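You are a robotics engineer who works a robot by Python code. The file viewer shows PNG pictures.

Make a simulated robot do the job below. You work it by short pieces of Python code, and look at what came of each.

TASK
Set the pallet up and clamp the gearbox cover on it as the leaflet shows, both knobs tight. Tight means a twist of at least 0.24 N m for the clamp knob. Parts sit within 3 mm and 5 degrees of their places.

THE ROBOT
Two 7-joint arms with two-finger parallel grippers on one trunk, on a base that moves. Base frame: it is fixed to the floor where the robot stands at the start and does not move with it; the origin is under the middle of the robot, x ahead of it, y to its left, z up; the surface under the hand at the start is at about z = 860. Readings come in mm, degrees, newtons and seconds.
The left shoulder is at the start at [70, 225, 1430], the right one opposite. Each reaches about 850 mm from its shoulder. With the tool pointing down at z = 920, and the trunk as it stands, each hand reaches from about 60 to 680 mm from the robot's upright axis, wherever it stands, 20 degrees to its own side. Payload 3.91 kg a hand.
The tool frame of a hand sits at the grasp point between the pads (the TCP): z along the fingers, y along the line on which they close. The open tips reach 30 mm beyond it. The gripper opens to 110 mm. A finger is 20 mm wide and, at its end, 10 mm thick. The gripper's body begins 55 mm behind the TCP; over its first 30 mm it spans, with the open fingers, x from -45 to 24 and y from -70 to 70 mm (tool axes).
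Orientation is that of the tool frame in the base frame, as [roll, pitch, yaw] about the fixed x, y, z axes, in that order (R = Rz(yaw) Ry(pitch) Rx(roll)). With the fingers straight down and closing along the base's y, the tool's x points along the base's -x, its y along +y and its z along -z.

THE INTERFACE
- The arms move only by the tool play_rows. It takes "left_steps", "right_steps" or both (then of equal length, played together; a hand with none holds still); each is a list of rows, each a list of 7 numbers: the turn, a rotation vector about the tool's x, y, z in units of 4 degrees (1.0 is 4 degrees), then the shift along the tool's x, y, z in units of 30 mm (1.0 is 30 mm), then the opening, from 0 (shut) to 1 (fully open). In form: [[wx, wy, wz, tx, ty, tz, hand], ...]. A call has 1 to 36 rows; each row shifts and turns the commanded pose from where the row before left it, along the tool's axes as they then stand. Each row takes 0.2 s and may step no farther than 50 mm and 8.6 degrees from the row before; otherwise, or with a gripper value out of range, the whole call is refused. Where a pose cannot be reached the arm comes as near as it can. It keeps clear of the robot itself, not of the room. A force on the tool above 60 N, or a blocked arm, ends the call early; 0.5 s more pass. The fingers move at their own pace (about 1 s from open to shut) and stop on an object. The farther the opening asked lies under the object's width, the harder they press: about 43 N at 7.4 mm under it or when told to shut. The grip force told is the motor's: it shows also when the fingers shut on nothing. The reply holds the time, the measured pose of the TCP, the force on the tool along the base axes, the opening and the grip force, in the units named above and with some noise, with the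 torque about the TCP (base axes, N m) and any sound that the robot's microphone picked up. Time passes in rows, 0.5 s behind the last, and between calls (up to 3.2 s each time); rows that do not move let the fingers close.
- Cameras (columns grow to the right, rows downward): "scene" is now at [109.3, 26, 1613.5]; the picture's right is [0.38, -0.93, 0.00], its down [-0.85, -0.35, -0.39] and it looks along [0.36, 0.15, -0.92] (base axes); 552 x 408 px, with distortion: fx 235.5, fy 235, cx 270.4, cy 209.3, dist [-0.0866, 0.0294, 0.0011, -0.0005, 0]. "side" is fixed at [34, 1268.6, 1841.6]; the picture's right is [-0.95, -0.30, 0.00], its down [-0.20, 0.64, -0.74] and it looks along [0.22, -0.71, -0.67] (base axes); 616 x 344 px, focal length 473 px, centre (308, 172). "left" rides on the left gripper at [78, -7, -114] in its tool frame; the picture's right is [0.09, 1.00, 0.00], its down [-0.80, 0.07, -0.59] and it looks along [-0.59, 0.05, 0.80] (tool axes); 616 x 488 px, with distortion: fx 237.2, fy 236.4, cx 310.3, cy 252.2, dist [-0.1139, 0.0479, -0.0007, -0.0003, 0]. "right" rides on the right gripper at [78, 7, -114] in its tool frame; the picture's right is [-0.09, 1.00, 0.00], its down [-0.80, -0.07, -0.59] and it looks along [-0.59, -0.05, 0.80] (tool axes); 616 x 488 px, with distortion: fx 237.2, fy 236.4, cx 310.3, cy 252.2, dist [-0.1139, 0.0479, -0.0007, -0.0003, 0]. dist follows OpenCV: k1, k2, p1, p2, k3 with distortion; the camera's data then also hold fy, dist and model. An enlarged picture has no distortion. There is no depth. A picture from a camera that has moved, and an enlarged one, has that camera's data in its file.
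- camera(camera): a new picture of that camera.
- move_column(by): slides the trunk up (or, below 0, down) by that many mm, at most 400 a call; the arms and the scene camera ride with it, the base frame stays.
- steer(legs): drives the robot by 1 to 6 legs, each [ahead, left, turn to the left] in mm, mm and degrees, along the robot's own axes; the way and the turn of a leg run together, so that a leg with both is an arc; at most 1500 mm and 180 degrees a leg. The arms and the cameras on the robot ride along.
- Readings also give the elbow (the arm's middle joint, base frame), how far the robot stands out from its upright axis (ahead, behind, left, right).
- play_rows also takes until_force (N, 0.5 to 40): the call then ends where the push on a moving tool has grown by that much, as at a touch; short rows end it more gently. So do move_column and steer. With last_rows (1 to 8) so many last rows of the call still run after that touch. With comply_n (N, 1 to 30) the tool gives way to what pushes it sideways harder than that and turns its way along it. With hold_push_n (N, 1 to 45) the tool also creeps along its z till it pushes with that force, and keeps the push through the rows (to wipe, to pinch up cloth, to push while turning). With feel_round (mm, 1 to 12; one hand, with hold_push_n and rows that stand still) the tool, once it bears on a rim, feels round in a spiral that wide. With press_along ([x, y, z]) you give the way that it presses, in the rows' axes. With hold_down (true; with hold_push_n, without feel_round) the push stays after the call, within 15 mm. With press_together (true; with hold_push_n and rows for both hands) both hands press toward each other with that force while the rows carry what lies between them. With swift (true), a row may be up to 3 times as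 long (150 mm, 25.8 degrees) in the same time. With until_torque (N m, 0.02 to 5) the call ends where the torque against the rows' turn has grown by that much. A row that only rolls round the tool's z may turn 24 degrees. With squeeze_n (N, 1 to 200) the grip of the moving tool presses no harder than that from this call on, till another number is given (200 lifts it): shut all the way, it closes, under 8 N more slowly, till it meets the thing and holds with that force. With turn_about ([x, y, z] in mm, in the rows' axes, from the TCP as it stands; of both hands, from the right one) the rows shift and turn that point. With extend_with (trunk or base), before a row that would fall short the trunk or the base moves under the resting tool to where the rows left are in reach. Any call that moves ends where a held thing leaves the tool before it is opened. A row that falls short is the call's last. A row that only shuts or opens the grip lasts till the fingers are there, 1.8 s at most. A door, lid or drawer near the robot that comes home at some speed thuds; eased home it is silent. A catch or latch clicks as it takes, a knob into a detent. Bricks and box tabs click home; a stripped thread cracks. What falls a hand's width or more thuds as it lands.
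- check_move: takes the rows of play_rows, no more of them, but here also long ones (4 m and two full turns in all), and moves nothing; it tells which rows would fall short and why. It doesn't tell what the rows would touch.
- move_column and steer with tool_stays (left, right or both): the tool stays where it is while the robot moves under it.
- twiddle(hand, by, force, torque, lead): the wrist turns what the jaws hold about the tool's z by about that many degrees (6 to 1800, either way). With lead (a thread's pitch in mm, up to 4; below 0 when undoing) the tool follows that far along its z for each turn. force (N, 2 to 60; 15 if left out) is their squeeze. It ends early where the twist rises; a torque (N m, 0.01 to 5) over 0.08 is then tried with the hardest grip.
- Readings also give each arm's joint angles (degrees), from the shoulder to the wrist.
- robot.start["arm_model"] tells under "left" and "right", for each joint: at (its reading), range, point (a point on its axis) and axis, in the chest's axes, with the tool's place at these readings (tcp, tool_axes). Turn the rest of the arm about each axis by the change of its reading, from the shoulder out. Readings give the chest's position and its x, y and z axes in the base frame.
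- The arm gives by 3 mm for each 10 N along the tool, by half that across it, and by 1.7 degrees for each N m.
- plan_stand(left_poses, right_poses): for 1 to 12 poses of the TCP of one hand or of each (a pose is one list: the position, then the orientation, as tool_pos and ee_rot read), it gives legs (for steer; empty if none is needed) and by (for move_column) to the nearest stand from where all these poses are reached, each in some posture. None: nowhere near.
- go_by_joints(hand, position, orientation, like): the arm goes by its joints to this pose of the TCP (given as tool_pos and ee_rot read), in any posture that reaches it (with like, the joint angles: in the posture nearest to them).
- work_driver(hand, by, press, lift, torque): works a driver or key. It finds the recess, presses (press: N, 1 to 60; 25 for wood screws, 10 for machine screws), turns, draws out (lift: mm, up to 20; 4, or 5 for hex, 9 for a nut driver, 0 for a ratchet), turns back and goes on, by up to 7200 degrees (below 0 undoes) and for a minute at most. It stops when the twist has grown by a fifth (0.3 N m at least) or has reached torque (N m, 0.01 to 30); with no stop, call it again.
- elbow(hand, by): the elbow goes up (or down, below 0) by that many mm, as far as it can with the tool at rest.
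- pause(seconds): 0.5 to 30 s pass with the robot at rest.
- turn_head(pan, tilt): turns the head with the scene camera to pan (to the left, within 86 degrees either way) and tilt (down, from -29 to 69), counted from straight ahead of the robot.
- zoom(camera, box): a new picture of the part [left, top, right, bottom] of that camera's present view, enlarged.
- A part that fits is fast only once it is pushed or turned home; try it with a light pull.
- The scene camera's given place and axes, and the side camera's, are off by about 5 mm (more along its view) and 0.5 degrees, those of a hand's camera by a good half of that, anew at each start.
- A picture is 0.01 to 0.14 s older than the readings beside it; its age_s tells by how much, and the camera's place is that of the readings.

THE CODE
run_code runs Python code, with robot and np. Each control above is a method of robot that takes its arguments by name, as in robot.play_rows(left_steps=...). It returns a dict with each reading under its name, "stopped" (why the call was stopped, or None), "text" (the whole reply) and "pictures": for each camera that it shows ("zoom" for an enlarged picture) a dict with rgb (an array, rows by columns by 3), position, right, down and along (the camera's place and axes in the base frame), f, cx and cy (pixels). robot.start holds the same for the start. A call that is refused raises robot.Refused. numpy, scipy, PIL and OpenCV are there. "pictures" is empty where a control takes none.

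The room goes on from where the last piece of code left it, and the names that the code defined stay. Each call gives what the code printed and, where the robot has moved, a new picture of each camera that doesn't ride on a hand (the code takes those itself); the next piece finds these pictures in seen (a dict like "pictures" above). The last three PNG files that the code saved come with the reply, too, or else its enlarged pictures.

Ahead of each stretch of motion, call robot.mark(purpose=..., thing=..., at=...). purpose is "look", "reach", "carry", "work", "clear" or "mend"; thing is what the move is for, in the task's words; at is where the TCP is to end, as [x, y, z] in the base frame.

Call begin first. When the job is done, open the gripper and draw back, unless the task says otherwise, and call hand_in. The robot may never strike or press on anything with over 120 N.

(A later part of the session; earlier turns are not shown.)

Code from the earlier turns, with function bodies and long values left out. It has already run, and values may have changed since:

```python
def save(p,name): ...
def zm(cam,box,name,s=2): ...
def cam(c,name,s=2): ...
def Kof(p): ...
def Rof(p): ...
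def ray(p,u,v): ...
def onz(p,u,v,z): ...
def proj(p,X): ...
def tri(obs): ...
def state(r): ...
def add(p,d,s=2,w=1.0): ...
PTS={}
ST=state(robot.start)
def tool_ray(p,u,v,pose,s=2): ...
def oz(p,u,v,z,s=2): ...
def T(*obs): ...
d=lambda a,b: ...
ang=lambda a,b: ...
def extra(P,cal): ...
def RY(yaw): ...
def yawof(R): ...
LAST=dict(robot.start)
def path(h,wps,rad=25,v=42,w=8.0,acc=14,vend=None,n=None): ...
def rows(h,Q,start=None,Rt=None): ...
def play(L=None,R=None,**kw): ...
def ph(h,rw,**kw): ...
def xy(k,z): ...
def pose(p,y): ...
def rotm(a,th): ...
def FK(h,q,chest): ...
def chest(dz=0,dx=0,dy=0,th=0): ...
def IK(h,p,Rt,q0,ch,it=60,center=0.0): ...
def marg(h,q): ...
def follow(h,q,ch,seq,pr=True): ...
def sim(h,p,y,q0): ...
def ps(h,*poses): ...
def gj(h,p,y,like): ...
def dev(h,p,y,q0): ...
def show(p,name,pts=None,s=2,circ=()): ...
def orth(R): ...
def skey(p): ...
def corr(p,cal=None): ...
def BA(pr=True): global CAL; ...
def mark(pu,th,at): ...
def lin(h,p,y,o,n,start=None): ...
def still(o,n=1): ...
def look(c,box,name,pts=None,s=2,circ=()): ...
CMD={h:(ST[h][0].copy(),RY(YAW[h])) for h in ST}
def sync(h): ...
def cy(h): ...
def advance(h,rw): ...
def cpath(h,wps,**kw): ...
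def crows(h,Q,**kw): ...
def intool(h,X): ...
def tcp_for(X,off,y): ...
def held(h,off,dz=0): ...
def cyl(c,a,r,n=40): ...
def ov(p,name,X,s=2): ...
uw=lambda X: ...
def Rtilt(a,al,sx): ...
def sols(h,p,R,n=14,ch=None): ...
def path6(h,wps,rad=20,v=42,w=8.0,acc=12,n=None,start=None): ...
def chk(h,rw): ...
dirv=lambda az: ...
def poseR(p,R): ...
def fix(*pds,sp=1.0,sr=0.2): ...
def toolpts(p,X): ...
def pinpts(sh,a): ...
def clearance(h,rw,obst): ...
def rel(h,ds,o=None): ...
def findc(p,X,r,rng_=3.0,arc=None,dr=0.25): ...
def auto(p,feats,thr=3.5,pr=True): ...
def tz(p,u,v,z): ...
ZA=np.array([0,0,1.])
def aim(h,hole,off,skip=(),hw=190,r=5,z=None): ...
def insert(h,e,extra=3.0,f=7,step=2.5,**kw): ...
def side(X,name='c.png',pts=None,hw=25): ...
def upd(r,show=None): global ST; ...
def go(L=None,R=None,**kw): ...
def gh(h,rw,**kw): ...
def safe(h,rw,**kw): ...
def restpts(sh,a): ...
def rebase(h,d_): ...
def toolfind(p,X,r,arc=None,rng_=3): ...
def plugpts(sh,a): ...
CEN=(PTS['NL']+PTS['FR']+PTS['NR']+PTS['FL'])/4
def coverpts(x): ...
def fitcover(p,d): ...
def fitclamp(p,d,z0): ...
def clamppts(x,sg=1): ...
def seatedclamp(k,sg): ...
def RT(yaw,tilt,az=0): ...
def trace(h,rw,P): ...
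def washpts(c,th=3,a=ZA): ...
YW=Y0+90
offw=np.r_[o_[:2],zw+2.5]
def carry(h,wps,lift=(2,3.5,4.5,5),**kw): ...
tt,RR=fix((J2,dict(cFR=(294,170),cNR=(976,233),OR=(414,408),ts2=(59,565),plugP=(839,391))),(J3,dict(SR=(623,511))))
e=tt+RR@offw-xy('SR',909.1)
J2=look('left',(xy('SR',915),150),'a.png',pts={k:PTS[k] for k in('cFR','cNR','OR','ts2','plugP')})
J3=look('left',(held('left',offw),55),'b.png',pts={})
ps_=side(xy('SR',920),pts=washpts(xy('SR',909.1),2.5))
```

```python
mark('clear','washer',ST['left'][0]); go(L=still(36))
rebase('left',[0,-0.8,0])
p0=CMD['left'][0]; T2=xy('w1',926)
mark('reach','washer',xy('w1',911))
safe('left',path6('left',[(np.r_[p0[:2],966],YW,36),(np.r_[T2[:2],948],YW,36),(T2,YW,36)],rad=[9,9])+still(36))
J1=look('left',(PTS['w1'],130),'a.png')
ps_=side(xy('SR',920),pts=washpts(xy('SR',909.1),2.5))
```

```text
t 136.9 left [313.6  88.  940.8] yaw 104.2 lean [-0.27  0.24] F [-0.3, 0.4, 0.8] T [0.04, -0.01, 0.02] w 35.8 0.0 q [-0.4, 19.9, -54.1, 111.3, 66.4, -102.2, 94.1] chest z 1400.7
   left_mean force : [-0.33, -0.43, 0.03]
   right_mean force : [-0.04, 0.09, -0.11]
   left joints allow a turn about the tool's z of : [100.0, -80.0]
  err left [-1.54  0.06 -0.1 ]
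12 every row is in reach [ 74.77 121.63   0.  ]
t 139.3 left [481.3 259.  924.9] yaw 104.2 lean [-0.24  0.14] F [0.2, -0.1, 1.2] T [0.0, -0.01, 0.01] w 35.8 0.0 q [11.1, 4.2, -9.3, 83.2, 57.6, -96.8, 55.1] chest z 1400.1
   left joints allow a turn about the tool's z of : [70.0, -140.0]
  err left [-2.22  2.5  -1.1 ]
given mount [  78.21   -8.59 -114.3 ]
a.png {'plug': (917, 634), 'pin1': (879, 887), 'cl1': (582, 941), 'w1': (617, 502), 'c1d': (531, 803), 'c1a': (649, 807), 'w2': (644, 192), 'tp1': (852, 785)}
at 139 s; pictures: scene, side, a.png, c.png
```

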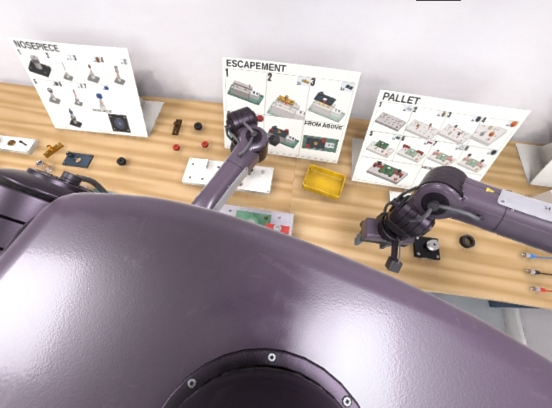

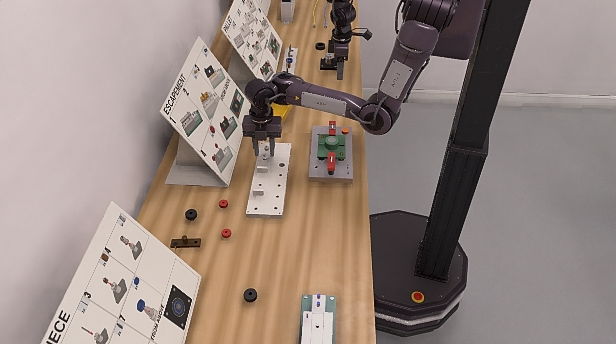

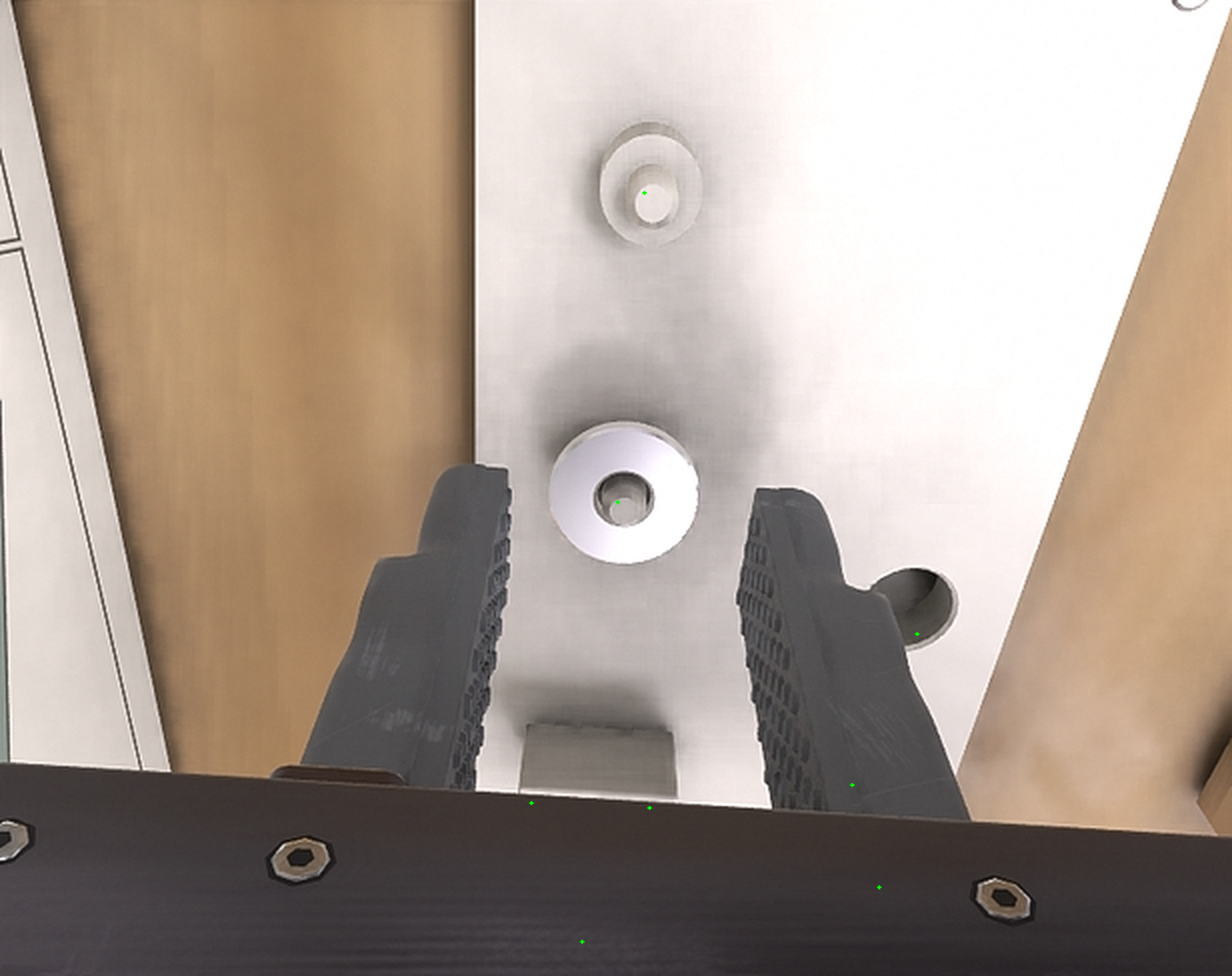

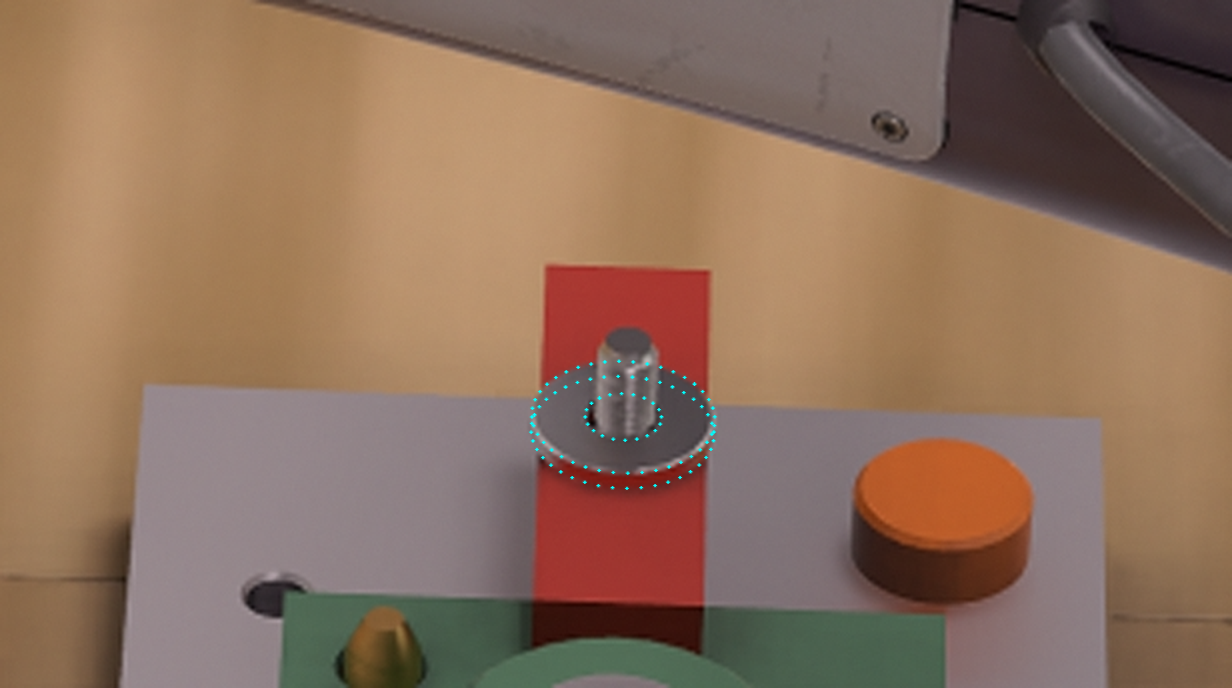

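```python
tt,RR=fix((J1,dict(w1=(623,511),w2=(652,203)))); d_=xy('w1',910.3)-tt; print(d_)
go(L=path6('left',[(CMD['left'][0]+d_*[.8,.8,1],YW,36)],v=8,acc=5)+still(17))
assert 21.5<LAST['left_width']<24
J2=look('left',(PTS['w1'],130),'a.png')
J3=look('left',(PTS['w1'],55),'b.png',pts={})
zw=ST['left'][0][2]+0.3-886.6; o_,sc=toolfind(J3,[0,0,zw],4.9); offw=np.r_[o_[:2],zw+2.5]; print(offw,sc)
assert sc>10 and abs(offw[0])<2.5
rebase('left',[-0.3,0.6,-0.8])
tgt=tcp_for(xy('SL',928),offw,YW); p0=CMD['left'][0]
mark('carry','washer',tgt-[0,0,14])
safe('left',carry('left',[(np.r_[p0[:2],950],YW,17),(tgt+[0,0,14],YW,17),(tgt,YW,17)],lift=(2,3.5,5),rad=[14,7],v=36,acc=9))
J4=look('left',(xy('SL',925),190),'a.png')
J3=look('left',(held('left',offw),55),'b.png',pts={}); print(toolfind(J3,[0,0,zw],4.9))
ps_=side(xy('SL',920),pts=washpts(xy('SL',928),2.5));
```

```text
bias [ 1.24 -0.78 -0.69 -0.02 -0.03  0.05] res px [ 0.29 -0.51 -0.51  0.04]
[  0.98  -1.72 -13.91]
t 141.3 left [484.3 256.6 912.4] yaw 104.3 lean [-0.36  0.22] F [-2.6, -0.2, -1.0] T [-0.02, 0.05, 0.0] w 22.8 34.3 q [11.5, 1.7, -7.1, 80.6, 56.7, -93.6, 54.2] chest z 1400.1
   left joints allow a turn about the tool's z of : [340.0, -140.0]
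  err left [-0.01  1.47  0.31]
given mount [  76.86   -6.5  -113.34]
a.png {'plug': (928, 628), 'pin1': (886, 889), 'cl1': (575, 943), 'w1': (616, 497), 'c1d': (523, 806), 'c1a': (647, 810), 'w2': (648, 180), 'tp1': (856, 776)}
given mount [  76.86   -6.5  -113.34]
[-0.9   0.35 28.6 ] 14.271509850494079
16 every row is in reach [ 87.6  134.89   2.6 ]
t 144.6 left [275.4 241.2 956.9] yaw 104.2 lean [-0.24  0.14] F [0.1, -0.3, -1.0] T [-0.02, 0.0, 0.02] w 22.8 33.9 q [-25.7, 21.5, -20.8, 125.3, 68.4, -99.5, 64.4] chest z 1400.6
   left_mean force : [-0.12, 0.21, 0.13]
   right_mean force : [-0.33, 0.22, -0.03]
   left joints allow a turn about the tool's z of : [70.0, -110.0]
  err left [-1.35  2.34  0.3 ]
given mount [  78.21   -7.36 -114.1 ]
a.png {'NM': (787, 75), 'NL': (751, 275), 'ML': (630, 264), 'FM': (507, 45), 'FL': (508, 252), 'OL': (454, 406), 'HL': (610, 501), 'SL': (617, 492), 'cFL': (397, 541), 'plug': (38, 341), 'pin1': (57, 530), 'pin2': (112, 655), 'rest1': (176, 724), 'cl2': (17, 793), 'rest2': (208, 803), 'ts1': (267, 807), 'tr1': (194, 698), 'tp1': (114, 481), 'cNL': (807, 569), 'tr2': (223, 776)}
given mount [  78.21   -7.36 -114.1 ]
(array([-0.75,  0.3 , 26.1 ]), np.float64(14.967750593166741))
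at 145 s; pictures: scene, side, a.png, b.png, c.png
```

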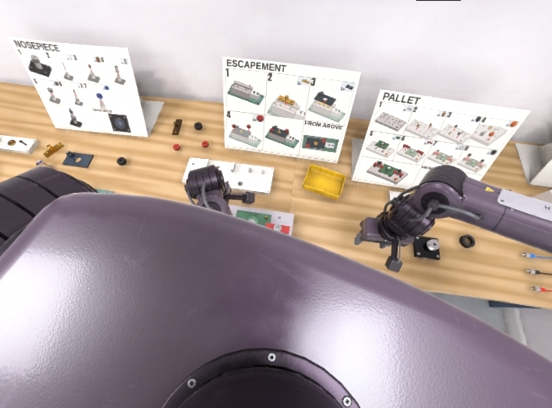

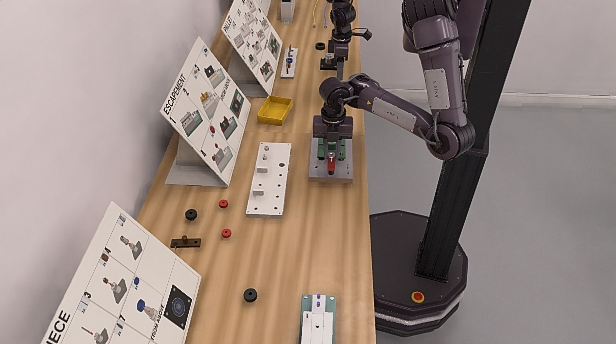

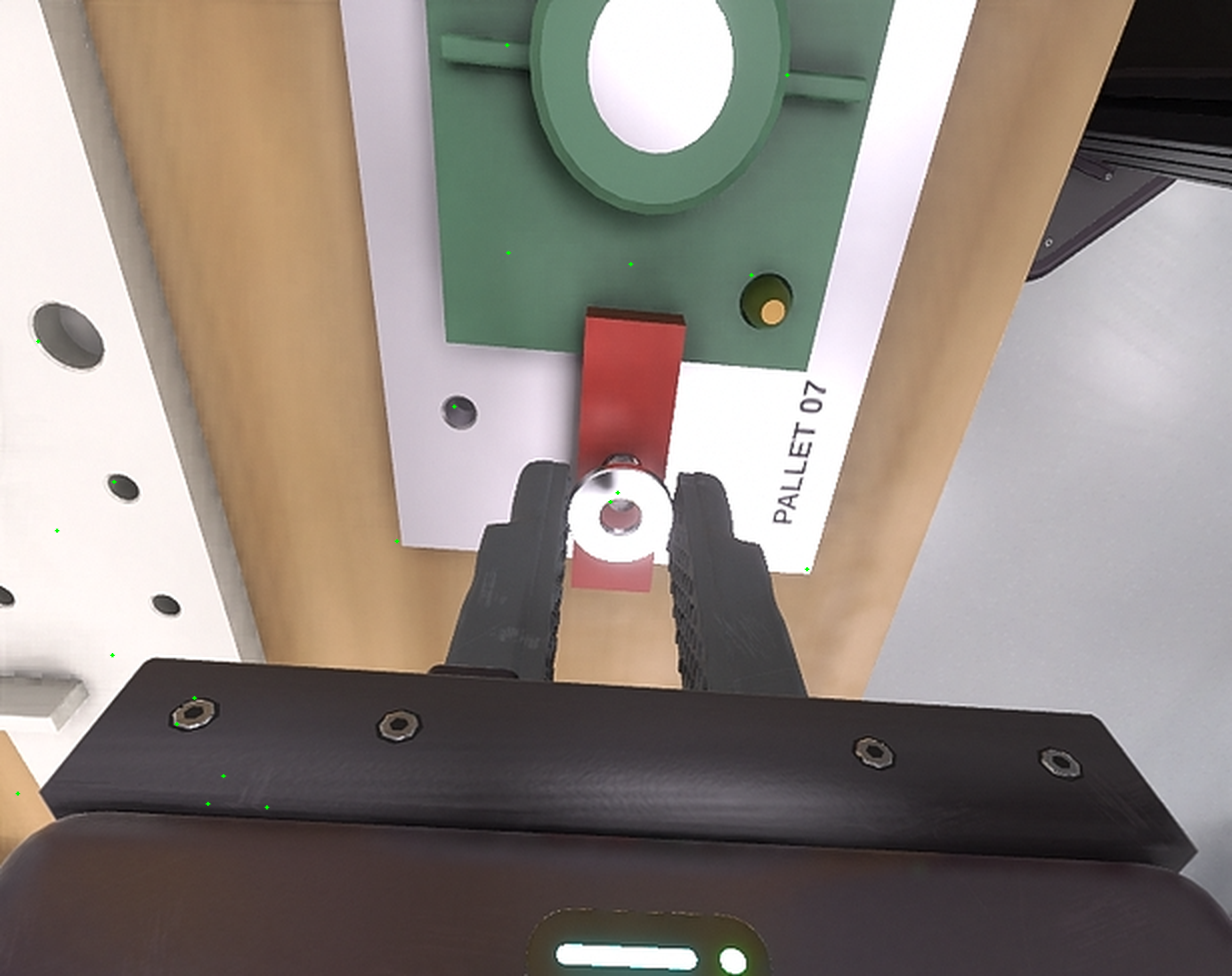

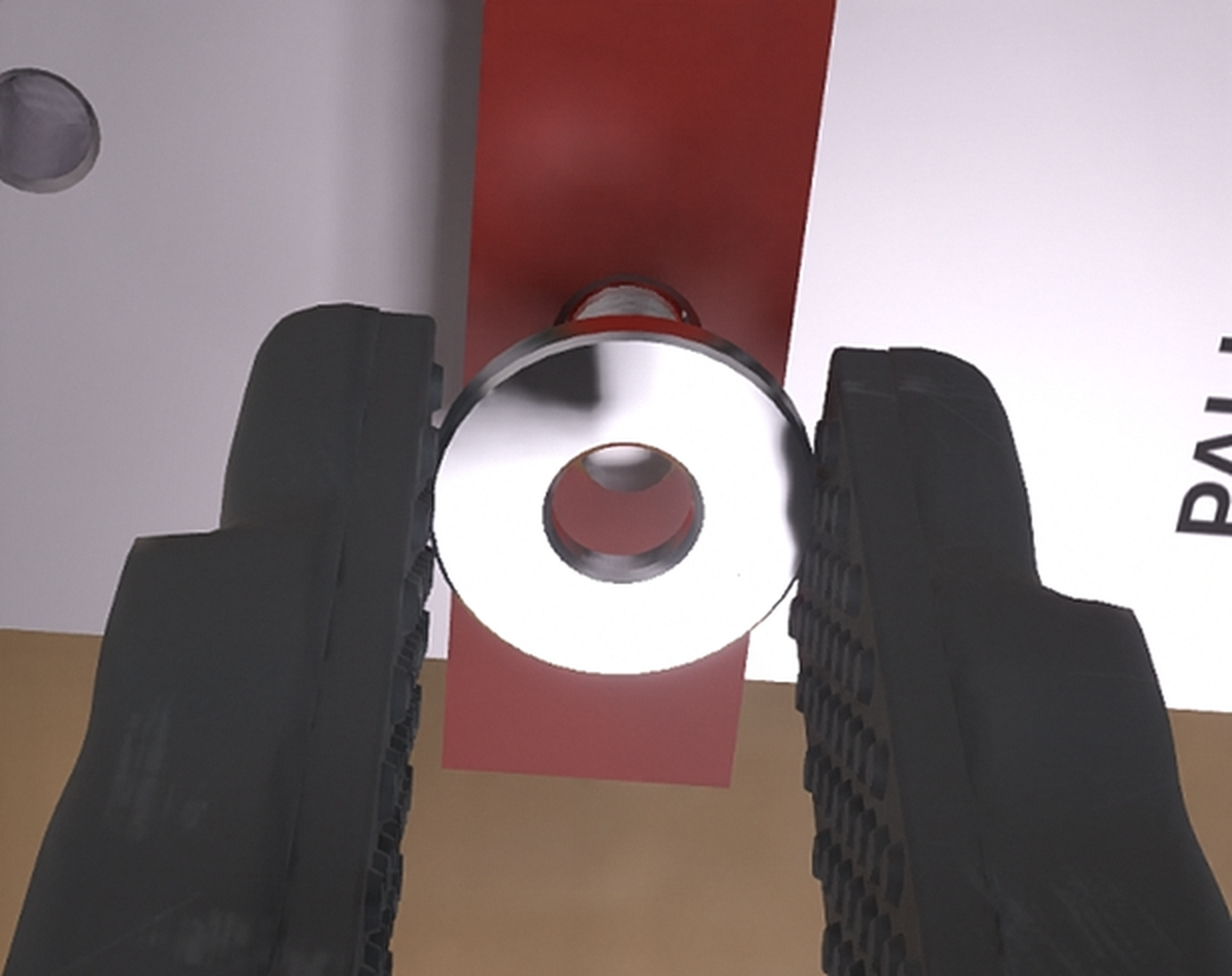

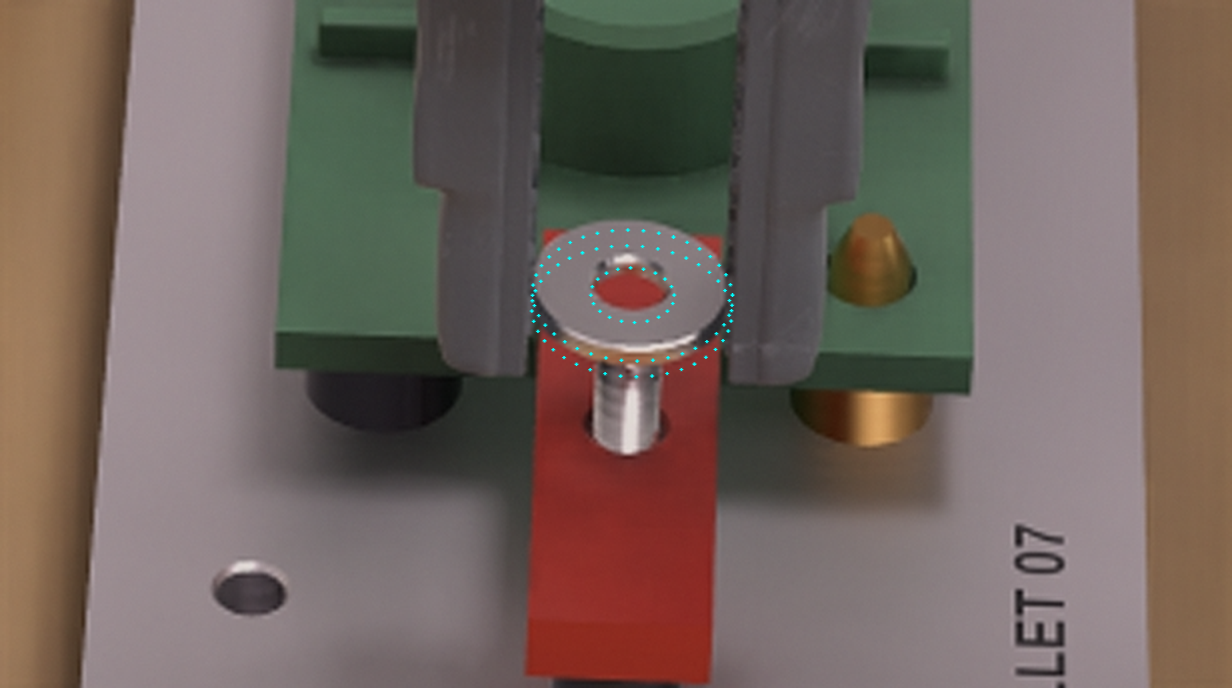

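```python
PTS['pinNL']=xy('NL',908.1)
tt,RR=fix((J4,dict(OL=(460,412),cFL=(402,546),cNL=(812,574),pinNL=(772,312))),(J3,dict(SL=(627,449))))
X,er=T((J3,623,514),(ps_,630,282)); e=X-xy('SL',911.6); print(e,er,RR.T@(X-tt),tt)
assert np.linalg.norm(e[:2])<1.6
D=tt[2]-940.2
r=go(L=rel('left',[[-e[0]*.7,-e[1]*.7,-2],[0,0,-2],[0,0,-1.5],[0,0,-1.5]]+[[0,0,-(D-7)/4]]*4),until_force=5)
J3=look('left',(held('left',offw),55),'b.png',pts={})
ps_=side(xy('SL',920),pts=washpts(xy('SL',909.1),2.5))
```

```text
bias [ 1.29 -1.31 -0.11 -0.01 -0.23 -0.17] res px [-1.34  0.62 -0.48 -0.02 -2.07 -0.44  1.81 -0.29  0.17 -0.17]
[ 0.29  0.08 20.88] [0.02, 0.02] [ 0.17  0.24 24.31] [276.69 239.89 956.79]
t 146.6 left [275.5 238.7 941.4] yaw 104.2 lean [-0.32  0.44] F [-1.0, 0.3, 0.8] T [-0.02, 0.05, -0.01] w 22.8 33.2 q [-27.0, 15.7, -17.8, 122.7, 65.1, -95.7, 62.2] chest z 1400.7
   left joints allow a turn about the tool's z of : [240.0, -120.0]
  err left [-1.05 -0.11  1.39]
given mount [  76.19   -7.82 -113.7 ]
at 147 s; pictures: scene, side, b.png, c.png
```

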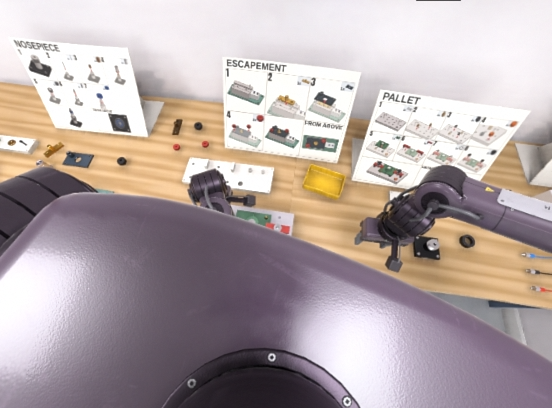

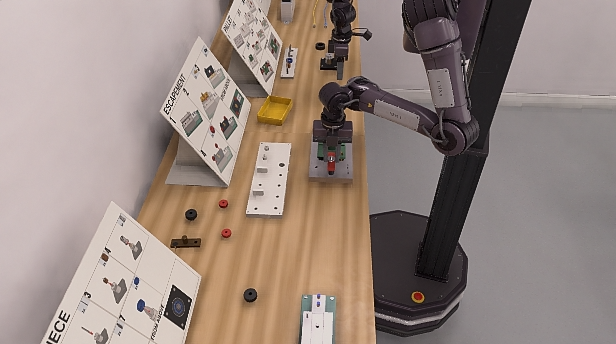

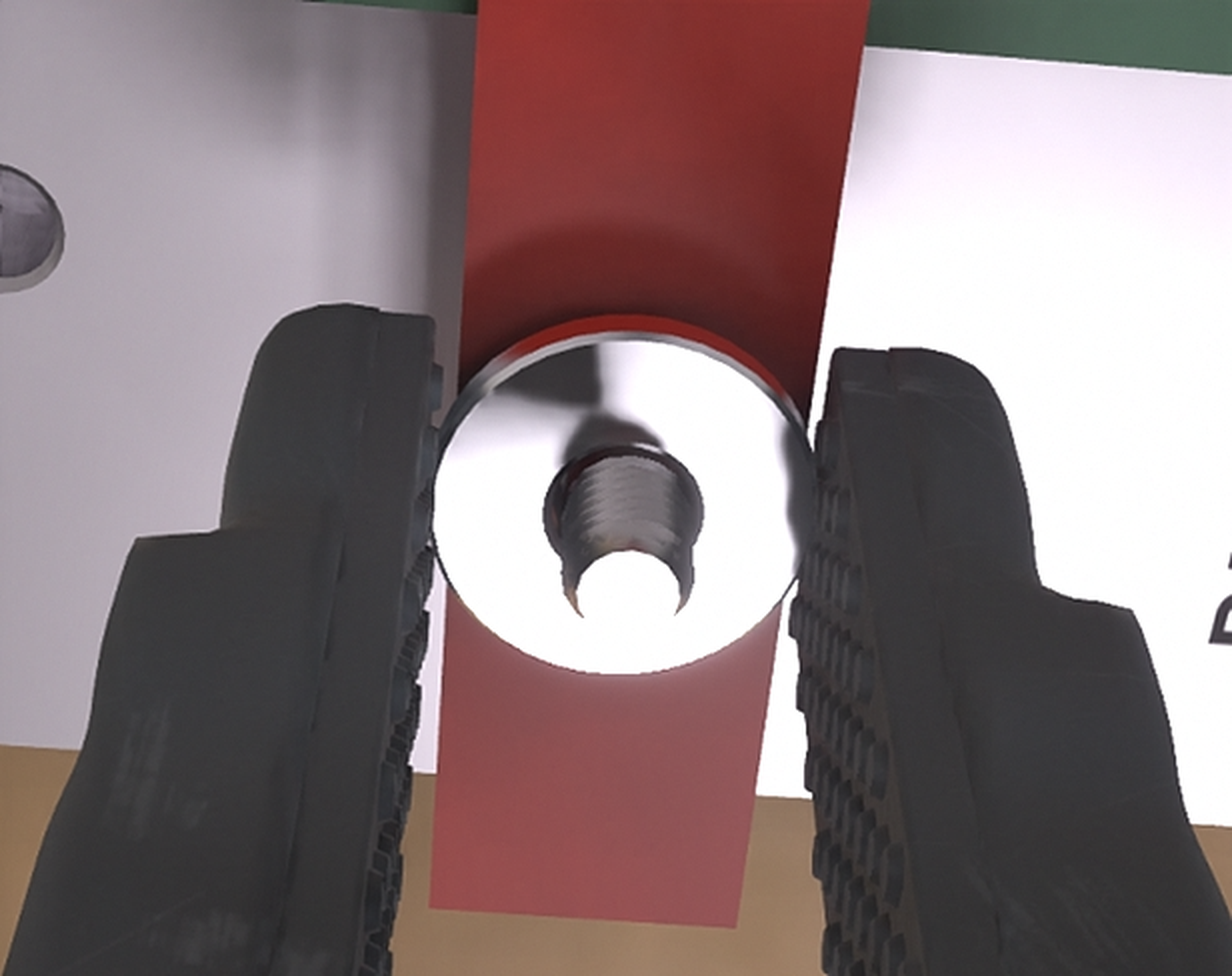

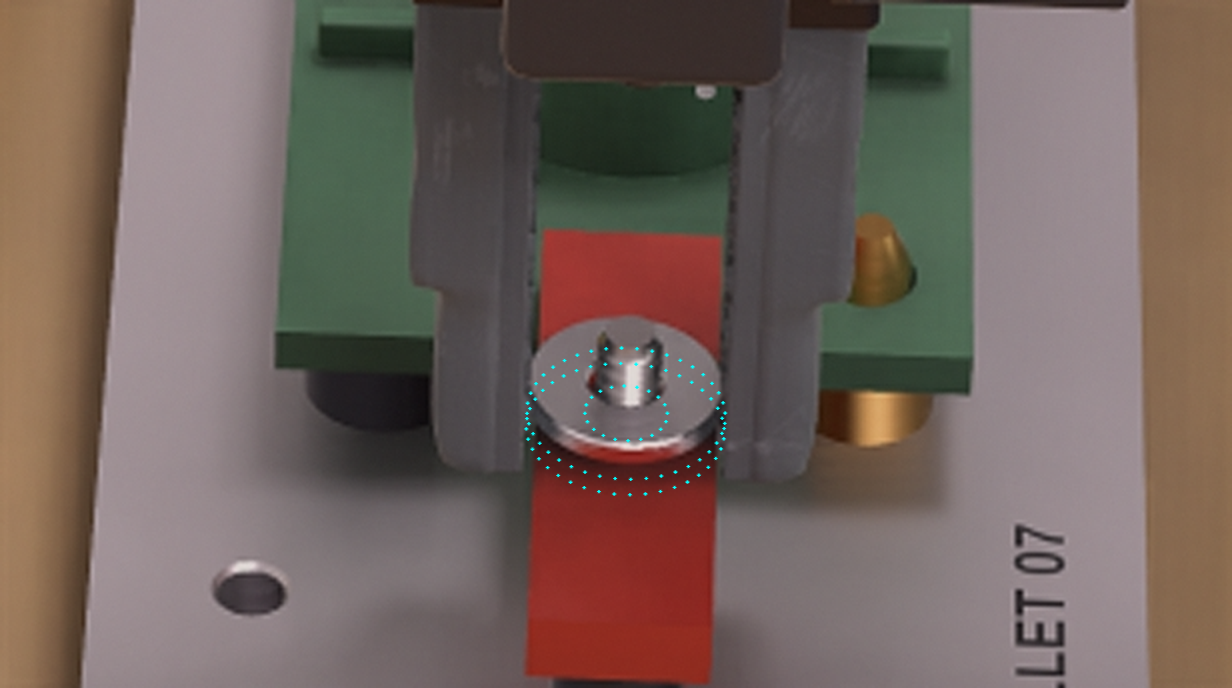

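```python
mark('clear','washer',ST['left'][0]); go(L=still(46))
rebase('left',[0,0,0.4])
p0=CMD['left'][0]; T2=xy('k2',920)
chk('left',path6('left',[(np.r_[p0[:2],966],YW,46),(np.r_[T2[:2],950],YW,46),(xy('k2',891),YW,46)],rad=[9,14]))
mark('reach','clamp knob',xy('k2',894))
safe('left',path6('left',[(np.r_[p0[:2],966],YW,46),(np.r_[T2[:2],950],YW,46),(T2,YW,46)],rad=[9,14])+still(46))
K1=look('left',(PTS['k2'],90),'a.png')
Ks=side(xy('k2',875),'b.png')
ps_=side(np.r_[CEN[:2],900],hw=50,pts=np.vstack([washpts(xy('SL',909.1),2.5),washpts(xy('SR',909.1),2.5)]))
```

```text
t 147.4 left [276.4 240.1 942. ] yaw 104.0 lean [-0.27  0.24] F [-0.6, 0.3, 0.2] T [0.0, 0.0, 0.02] w 45.9 0.2 q [-26.9, 16.1, -18.1, 122.8, 65.0, -95.9, 62.6] chest z 1400.7
   left_mean force : [-0.58, 0.5, 0.17]
   right_mean force : [-0.26, -0.24, 0.1]
   left joints allow a turn about the tool's z of : [240.0, -120.0]
  err left [-0.15  1.29  1.99]
17 rows: every row is in reach
18 every row is in reach [ 74.47 122.     0.  ]
t 152.0 left [337.9 720.4 923.3] yaw 103.9 lean [-0.15  0.17] F [0.4, 1.3, -0.5] T [0.0, 0.02, 0.01] w 45.9 0.1 q [29.6, 34.3, 54.1, 36.2, 32.7, -77.9, 11.0] chest z 1400.9
   left joints allow a turn about the tool's z of : [270.0, -190.0]
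  err left [-1.74  0.34  3.3 ]
given mount [  77.37   -8.06 -113.78]
a.png {'k2': (616, 501)}
at 152 s; pictures: scene, side, a.png, b.png, c.png
```

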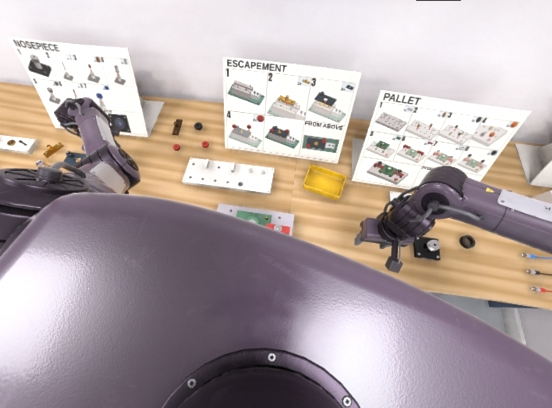

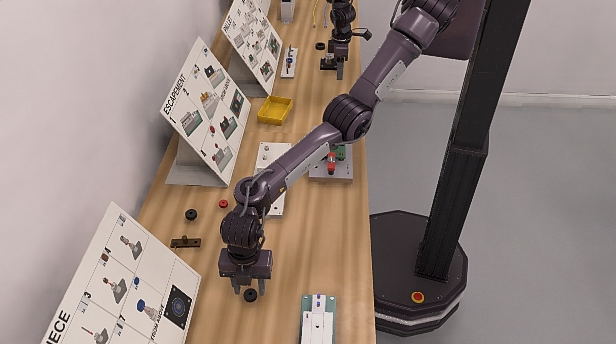

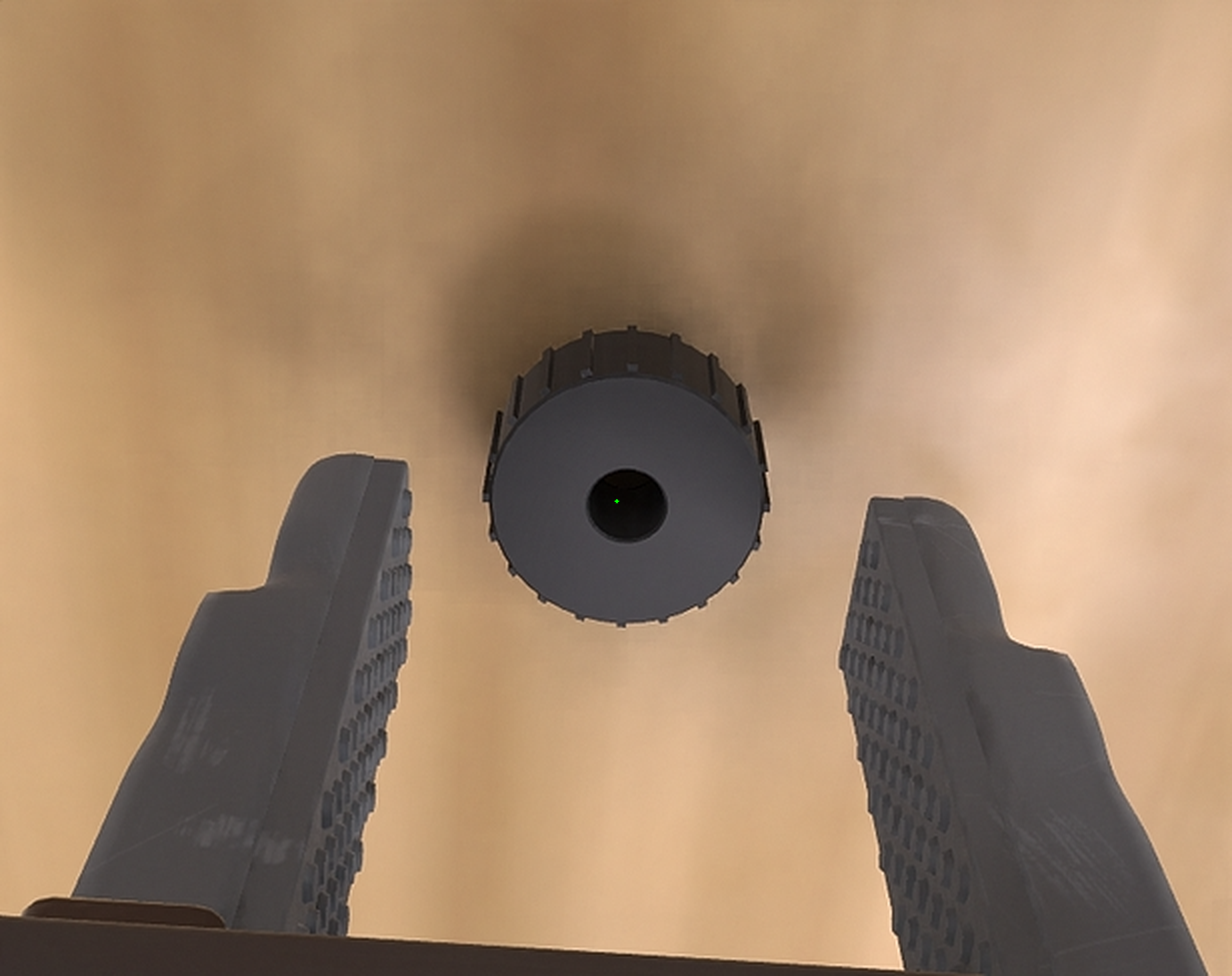

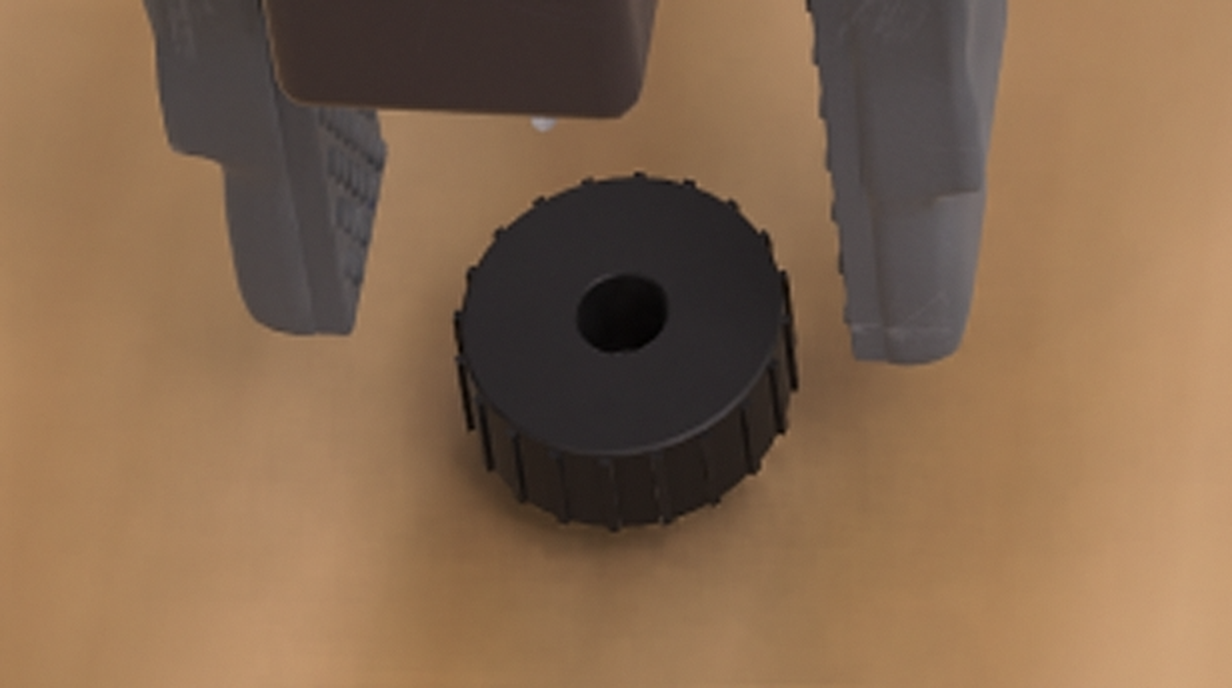

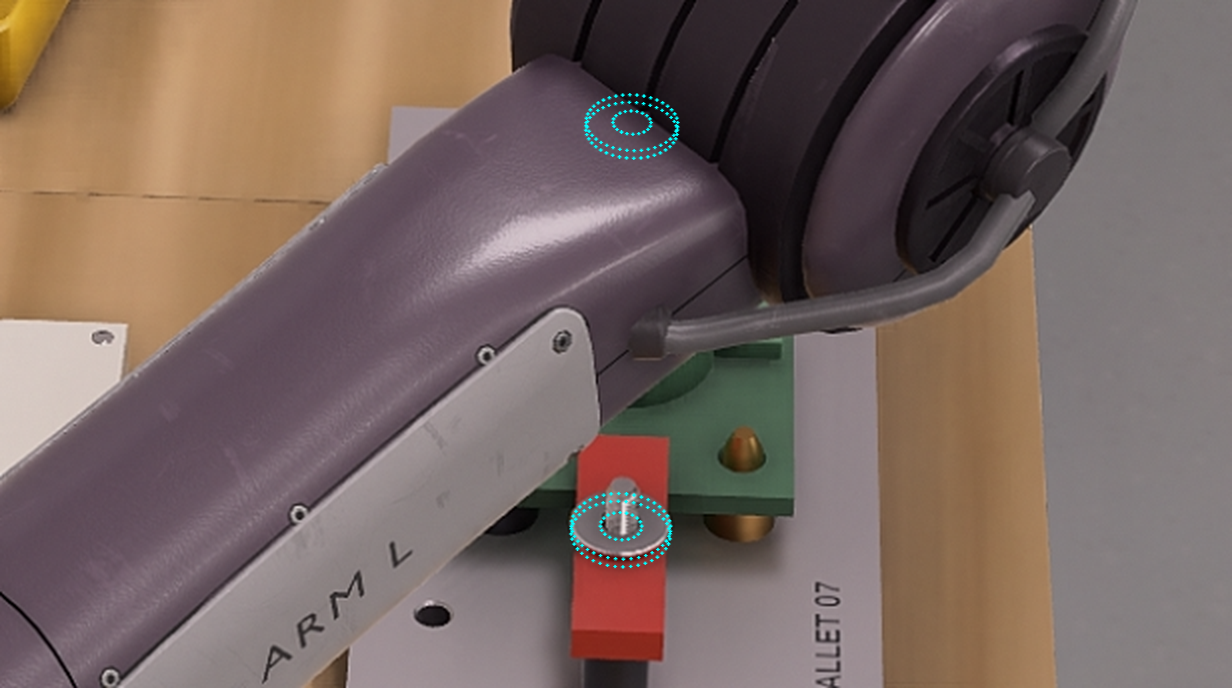

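```python
import inspect
print(PTS['k2'],PTS['k1'],PTS['SL'],PTS['SR'])
K1=look('left',(PTS['k2'],100),'a.png',pts={})
Ks=side(PTS['k2'],'c.png')
Kf=robot.camera(camera='left')['pictures']['left']
from PIL import Image
Image.fromarray(Kf['rgb']).resize((1232,976),Image.BICUBIC).save('b.png')
```

```text
[339.64 720.06 881.11] [592.59 533.53 880.01] [276.19 239.65 924.12] [315.77  84.5  923.68]
given mount [  77.37   -8.06 -113.78]
at 152 s; pictures: a.png, c.png, b.png
```

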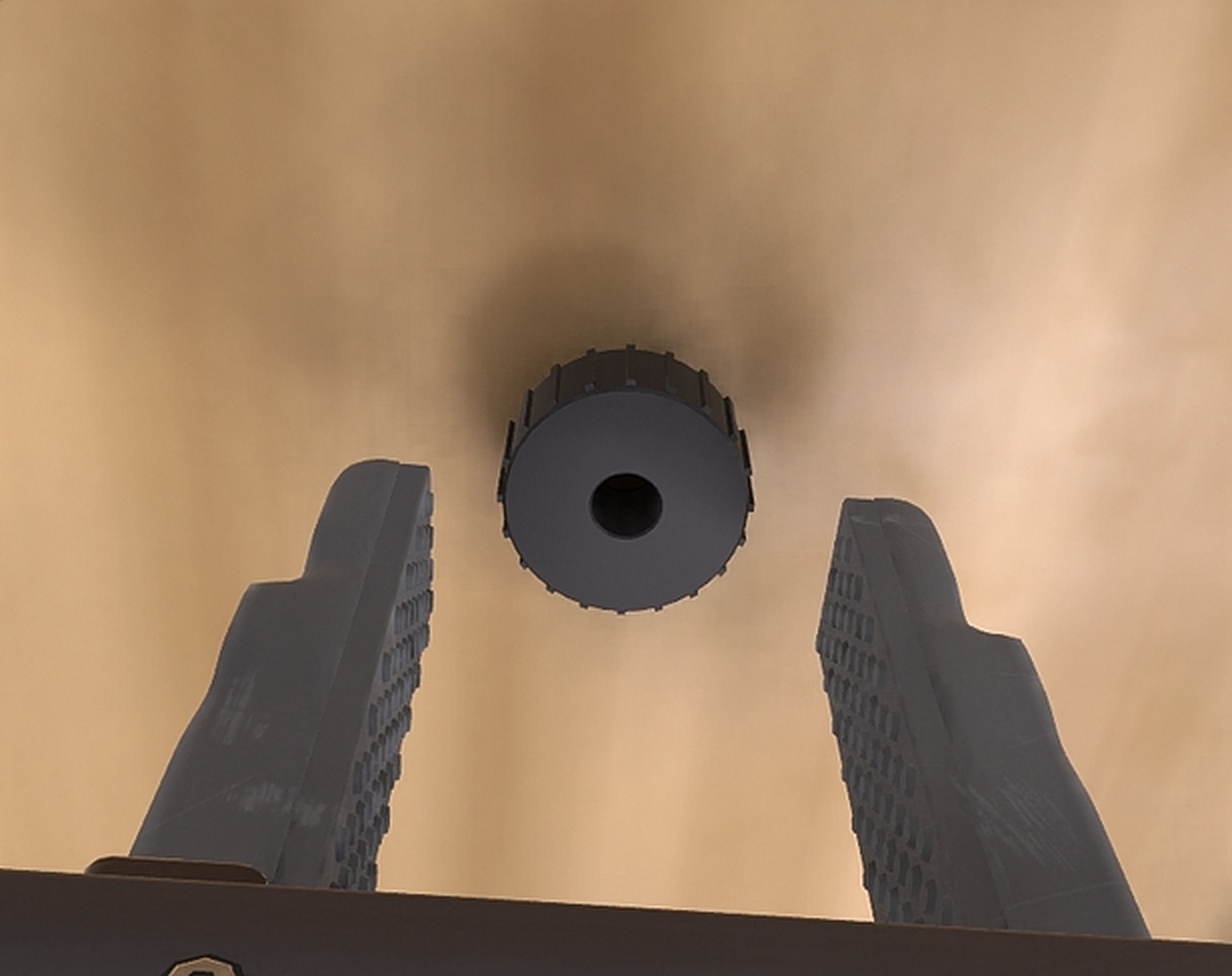

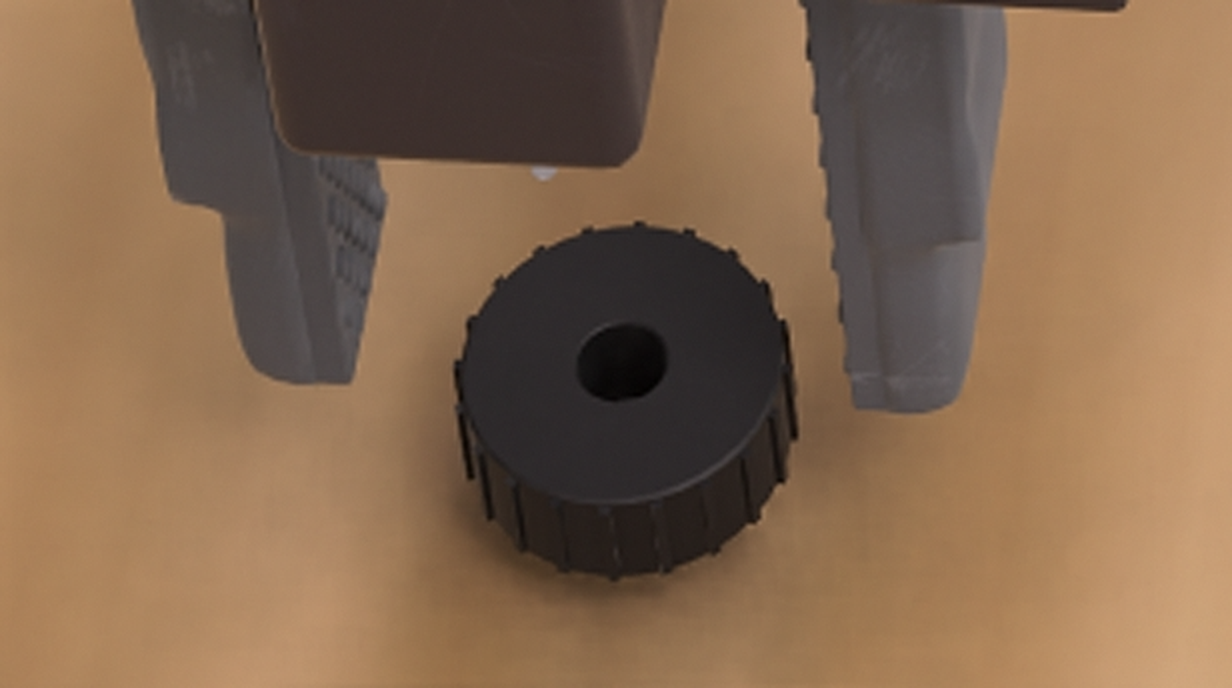

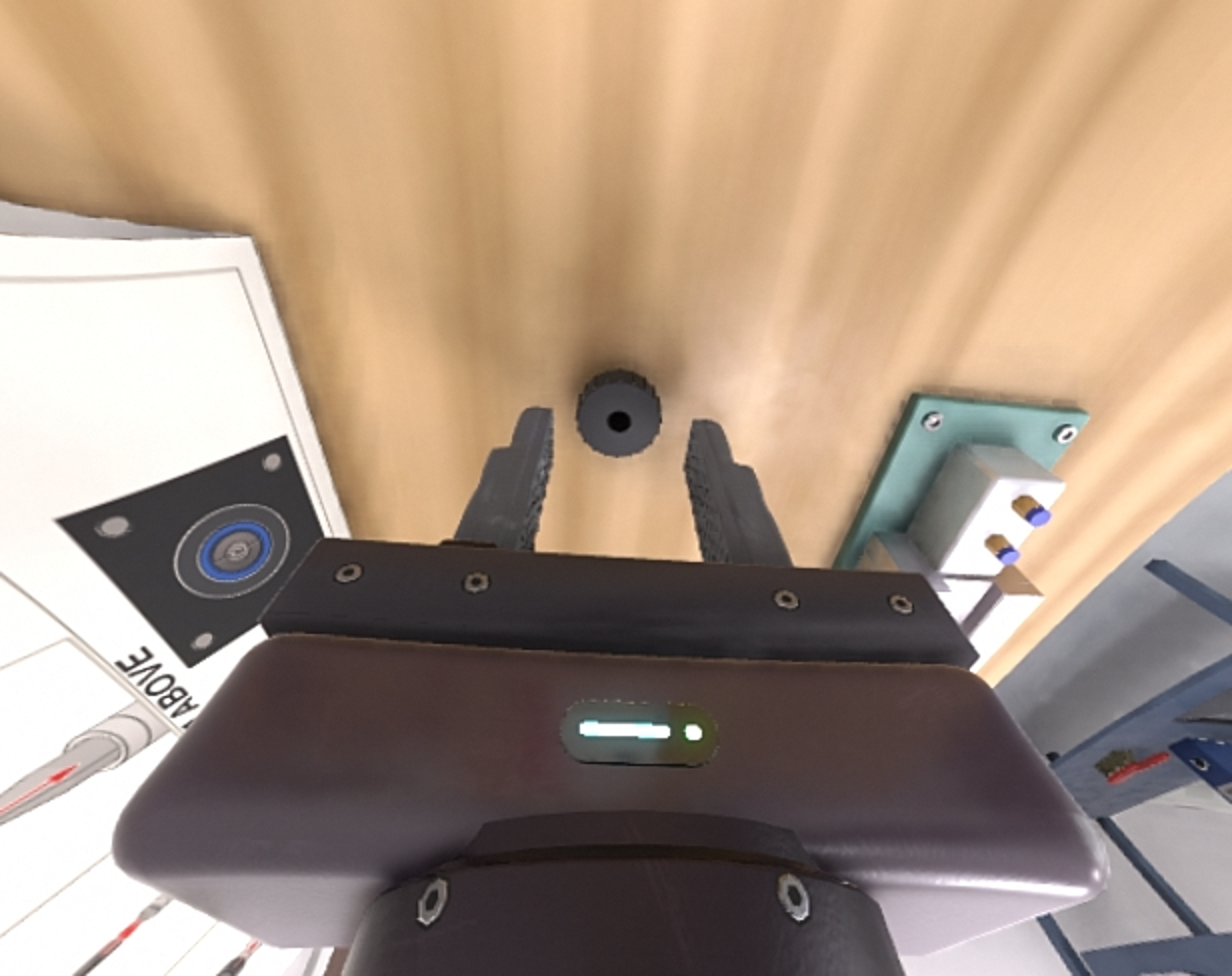

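```python
X,res=T((K1,627,506),(Ks,622,361)); print(X,res,intool('left',X))
for z in (39,41,43,45):
    c=tz(K1,627,506,z); a=tz(K1,506,497,z); b=tz(K1,748,515,z); print(z,c,np.linalg.norm(a-b))
    try: print('  ',toolfind(K1,[c[0],c[1],z],16))
    except Exception as e: print(e)
print(oz(Ks,622,361,880.5), np.linalg.norm(oz(Ks,461,375,880.5)-oz(Ks,784,350,880.5)))
# finger tips in side view
t,R=ST['left']
tp=[t+R@np.array([x,y,30]) for x in(-10,0,10) for y in (-23,23)]
ov(Ks,'c.png',tp)
```

```text
[338.89 720.18 881.86] [0.62, 0.62] [ 0.6  -0.98 41.43]
39 [ 1.93 -0.47 39.  ] 29.412033849054925
   (array([ 3.23, -1.27, 39.  ]), np.float64(5.697596924626308))
41 [ 0.94 -0.39 41.  ] 29.793977378613736
   (array([ 2.19, -0.59, 41.  ]), np.float64(6.025044751305042))
43 [-0.05 -0.3  43.  ] 30.175920908172554
   (array([ 0.9, -0.6, 43. ]), np.float64(6.559621310076051))
45 [-1.03 -0.22 45.  ] 30.557864437731368
   (array([-0.28, -0.62, 45.  ]), np.float64(6.8264461253294))
[339.89 719.64 880.5 ] 30.587297278374564
at 152 s; pictures: c.png
```

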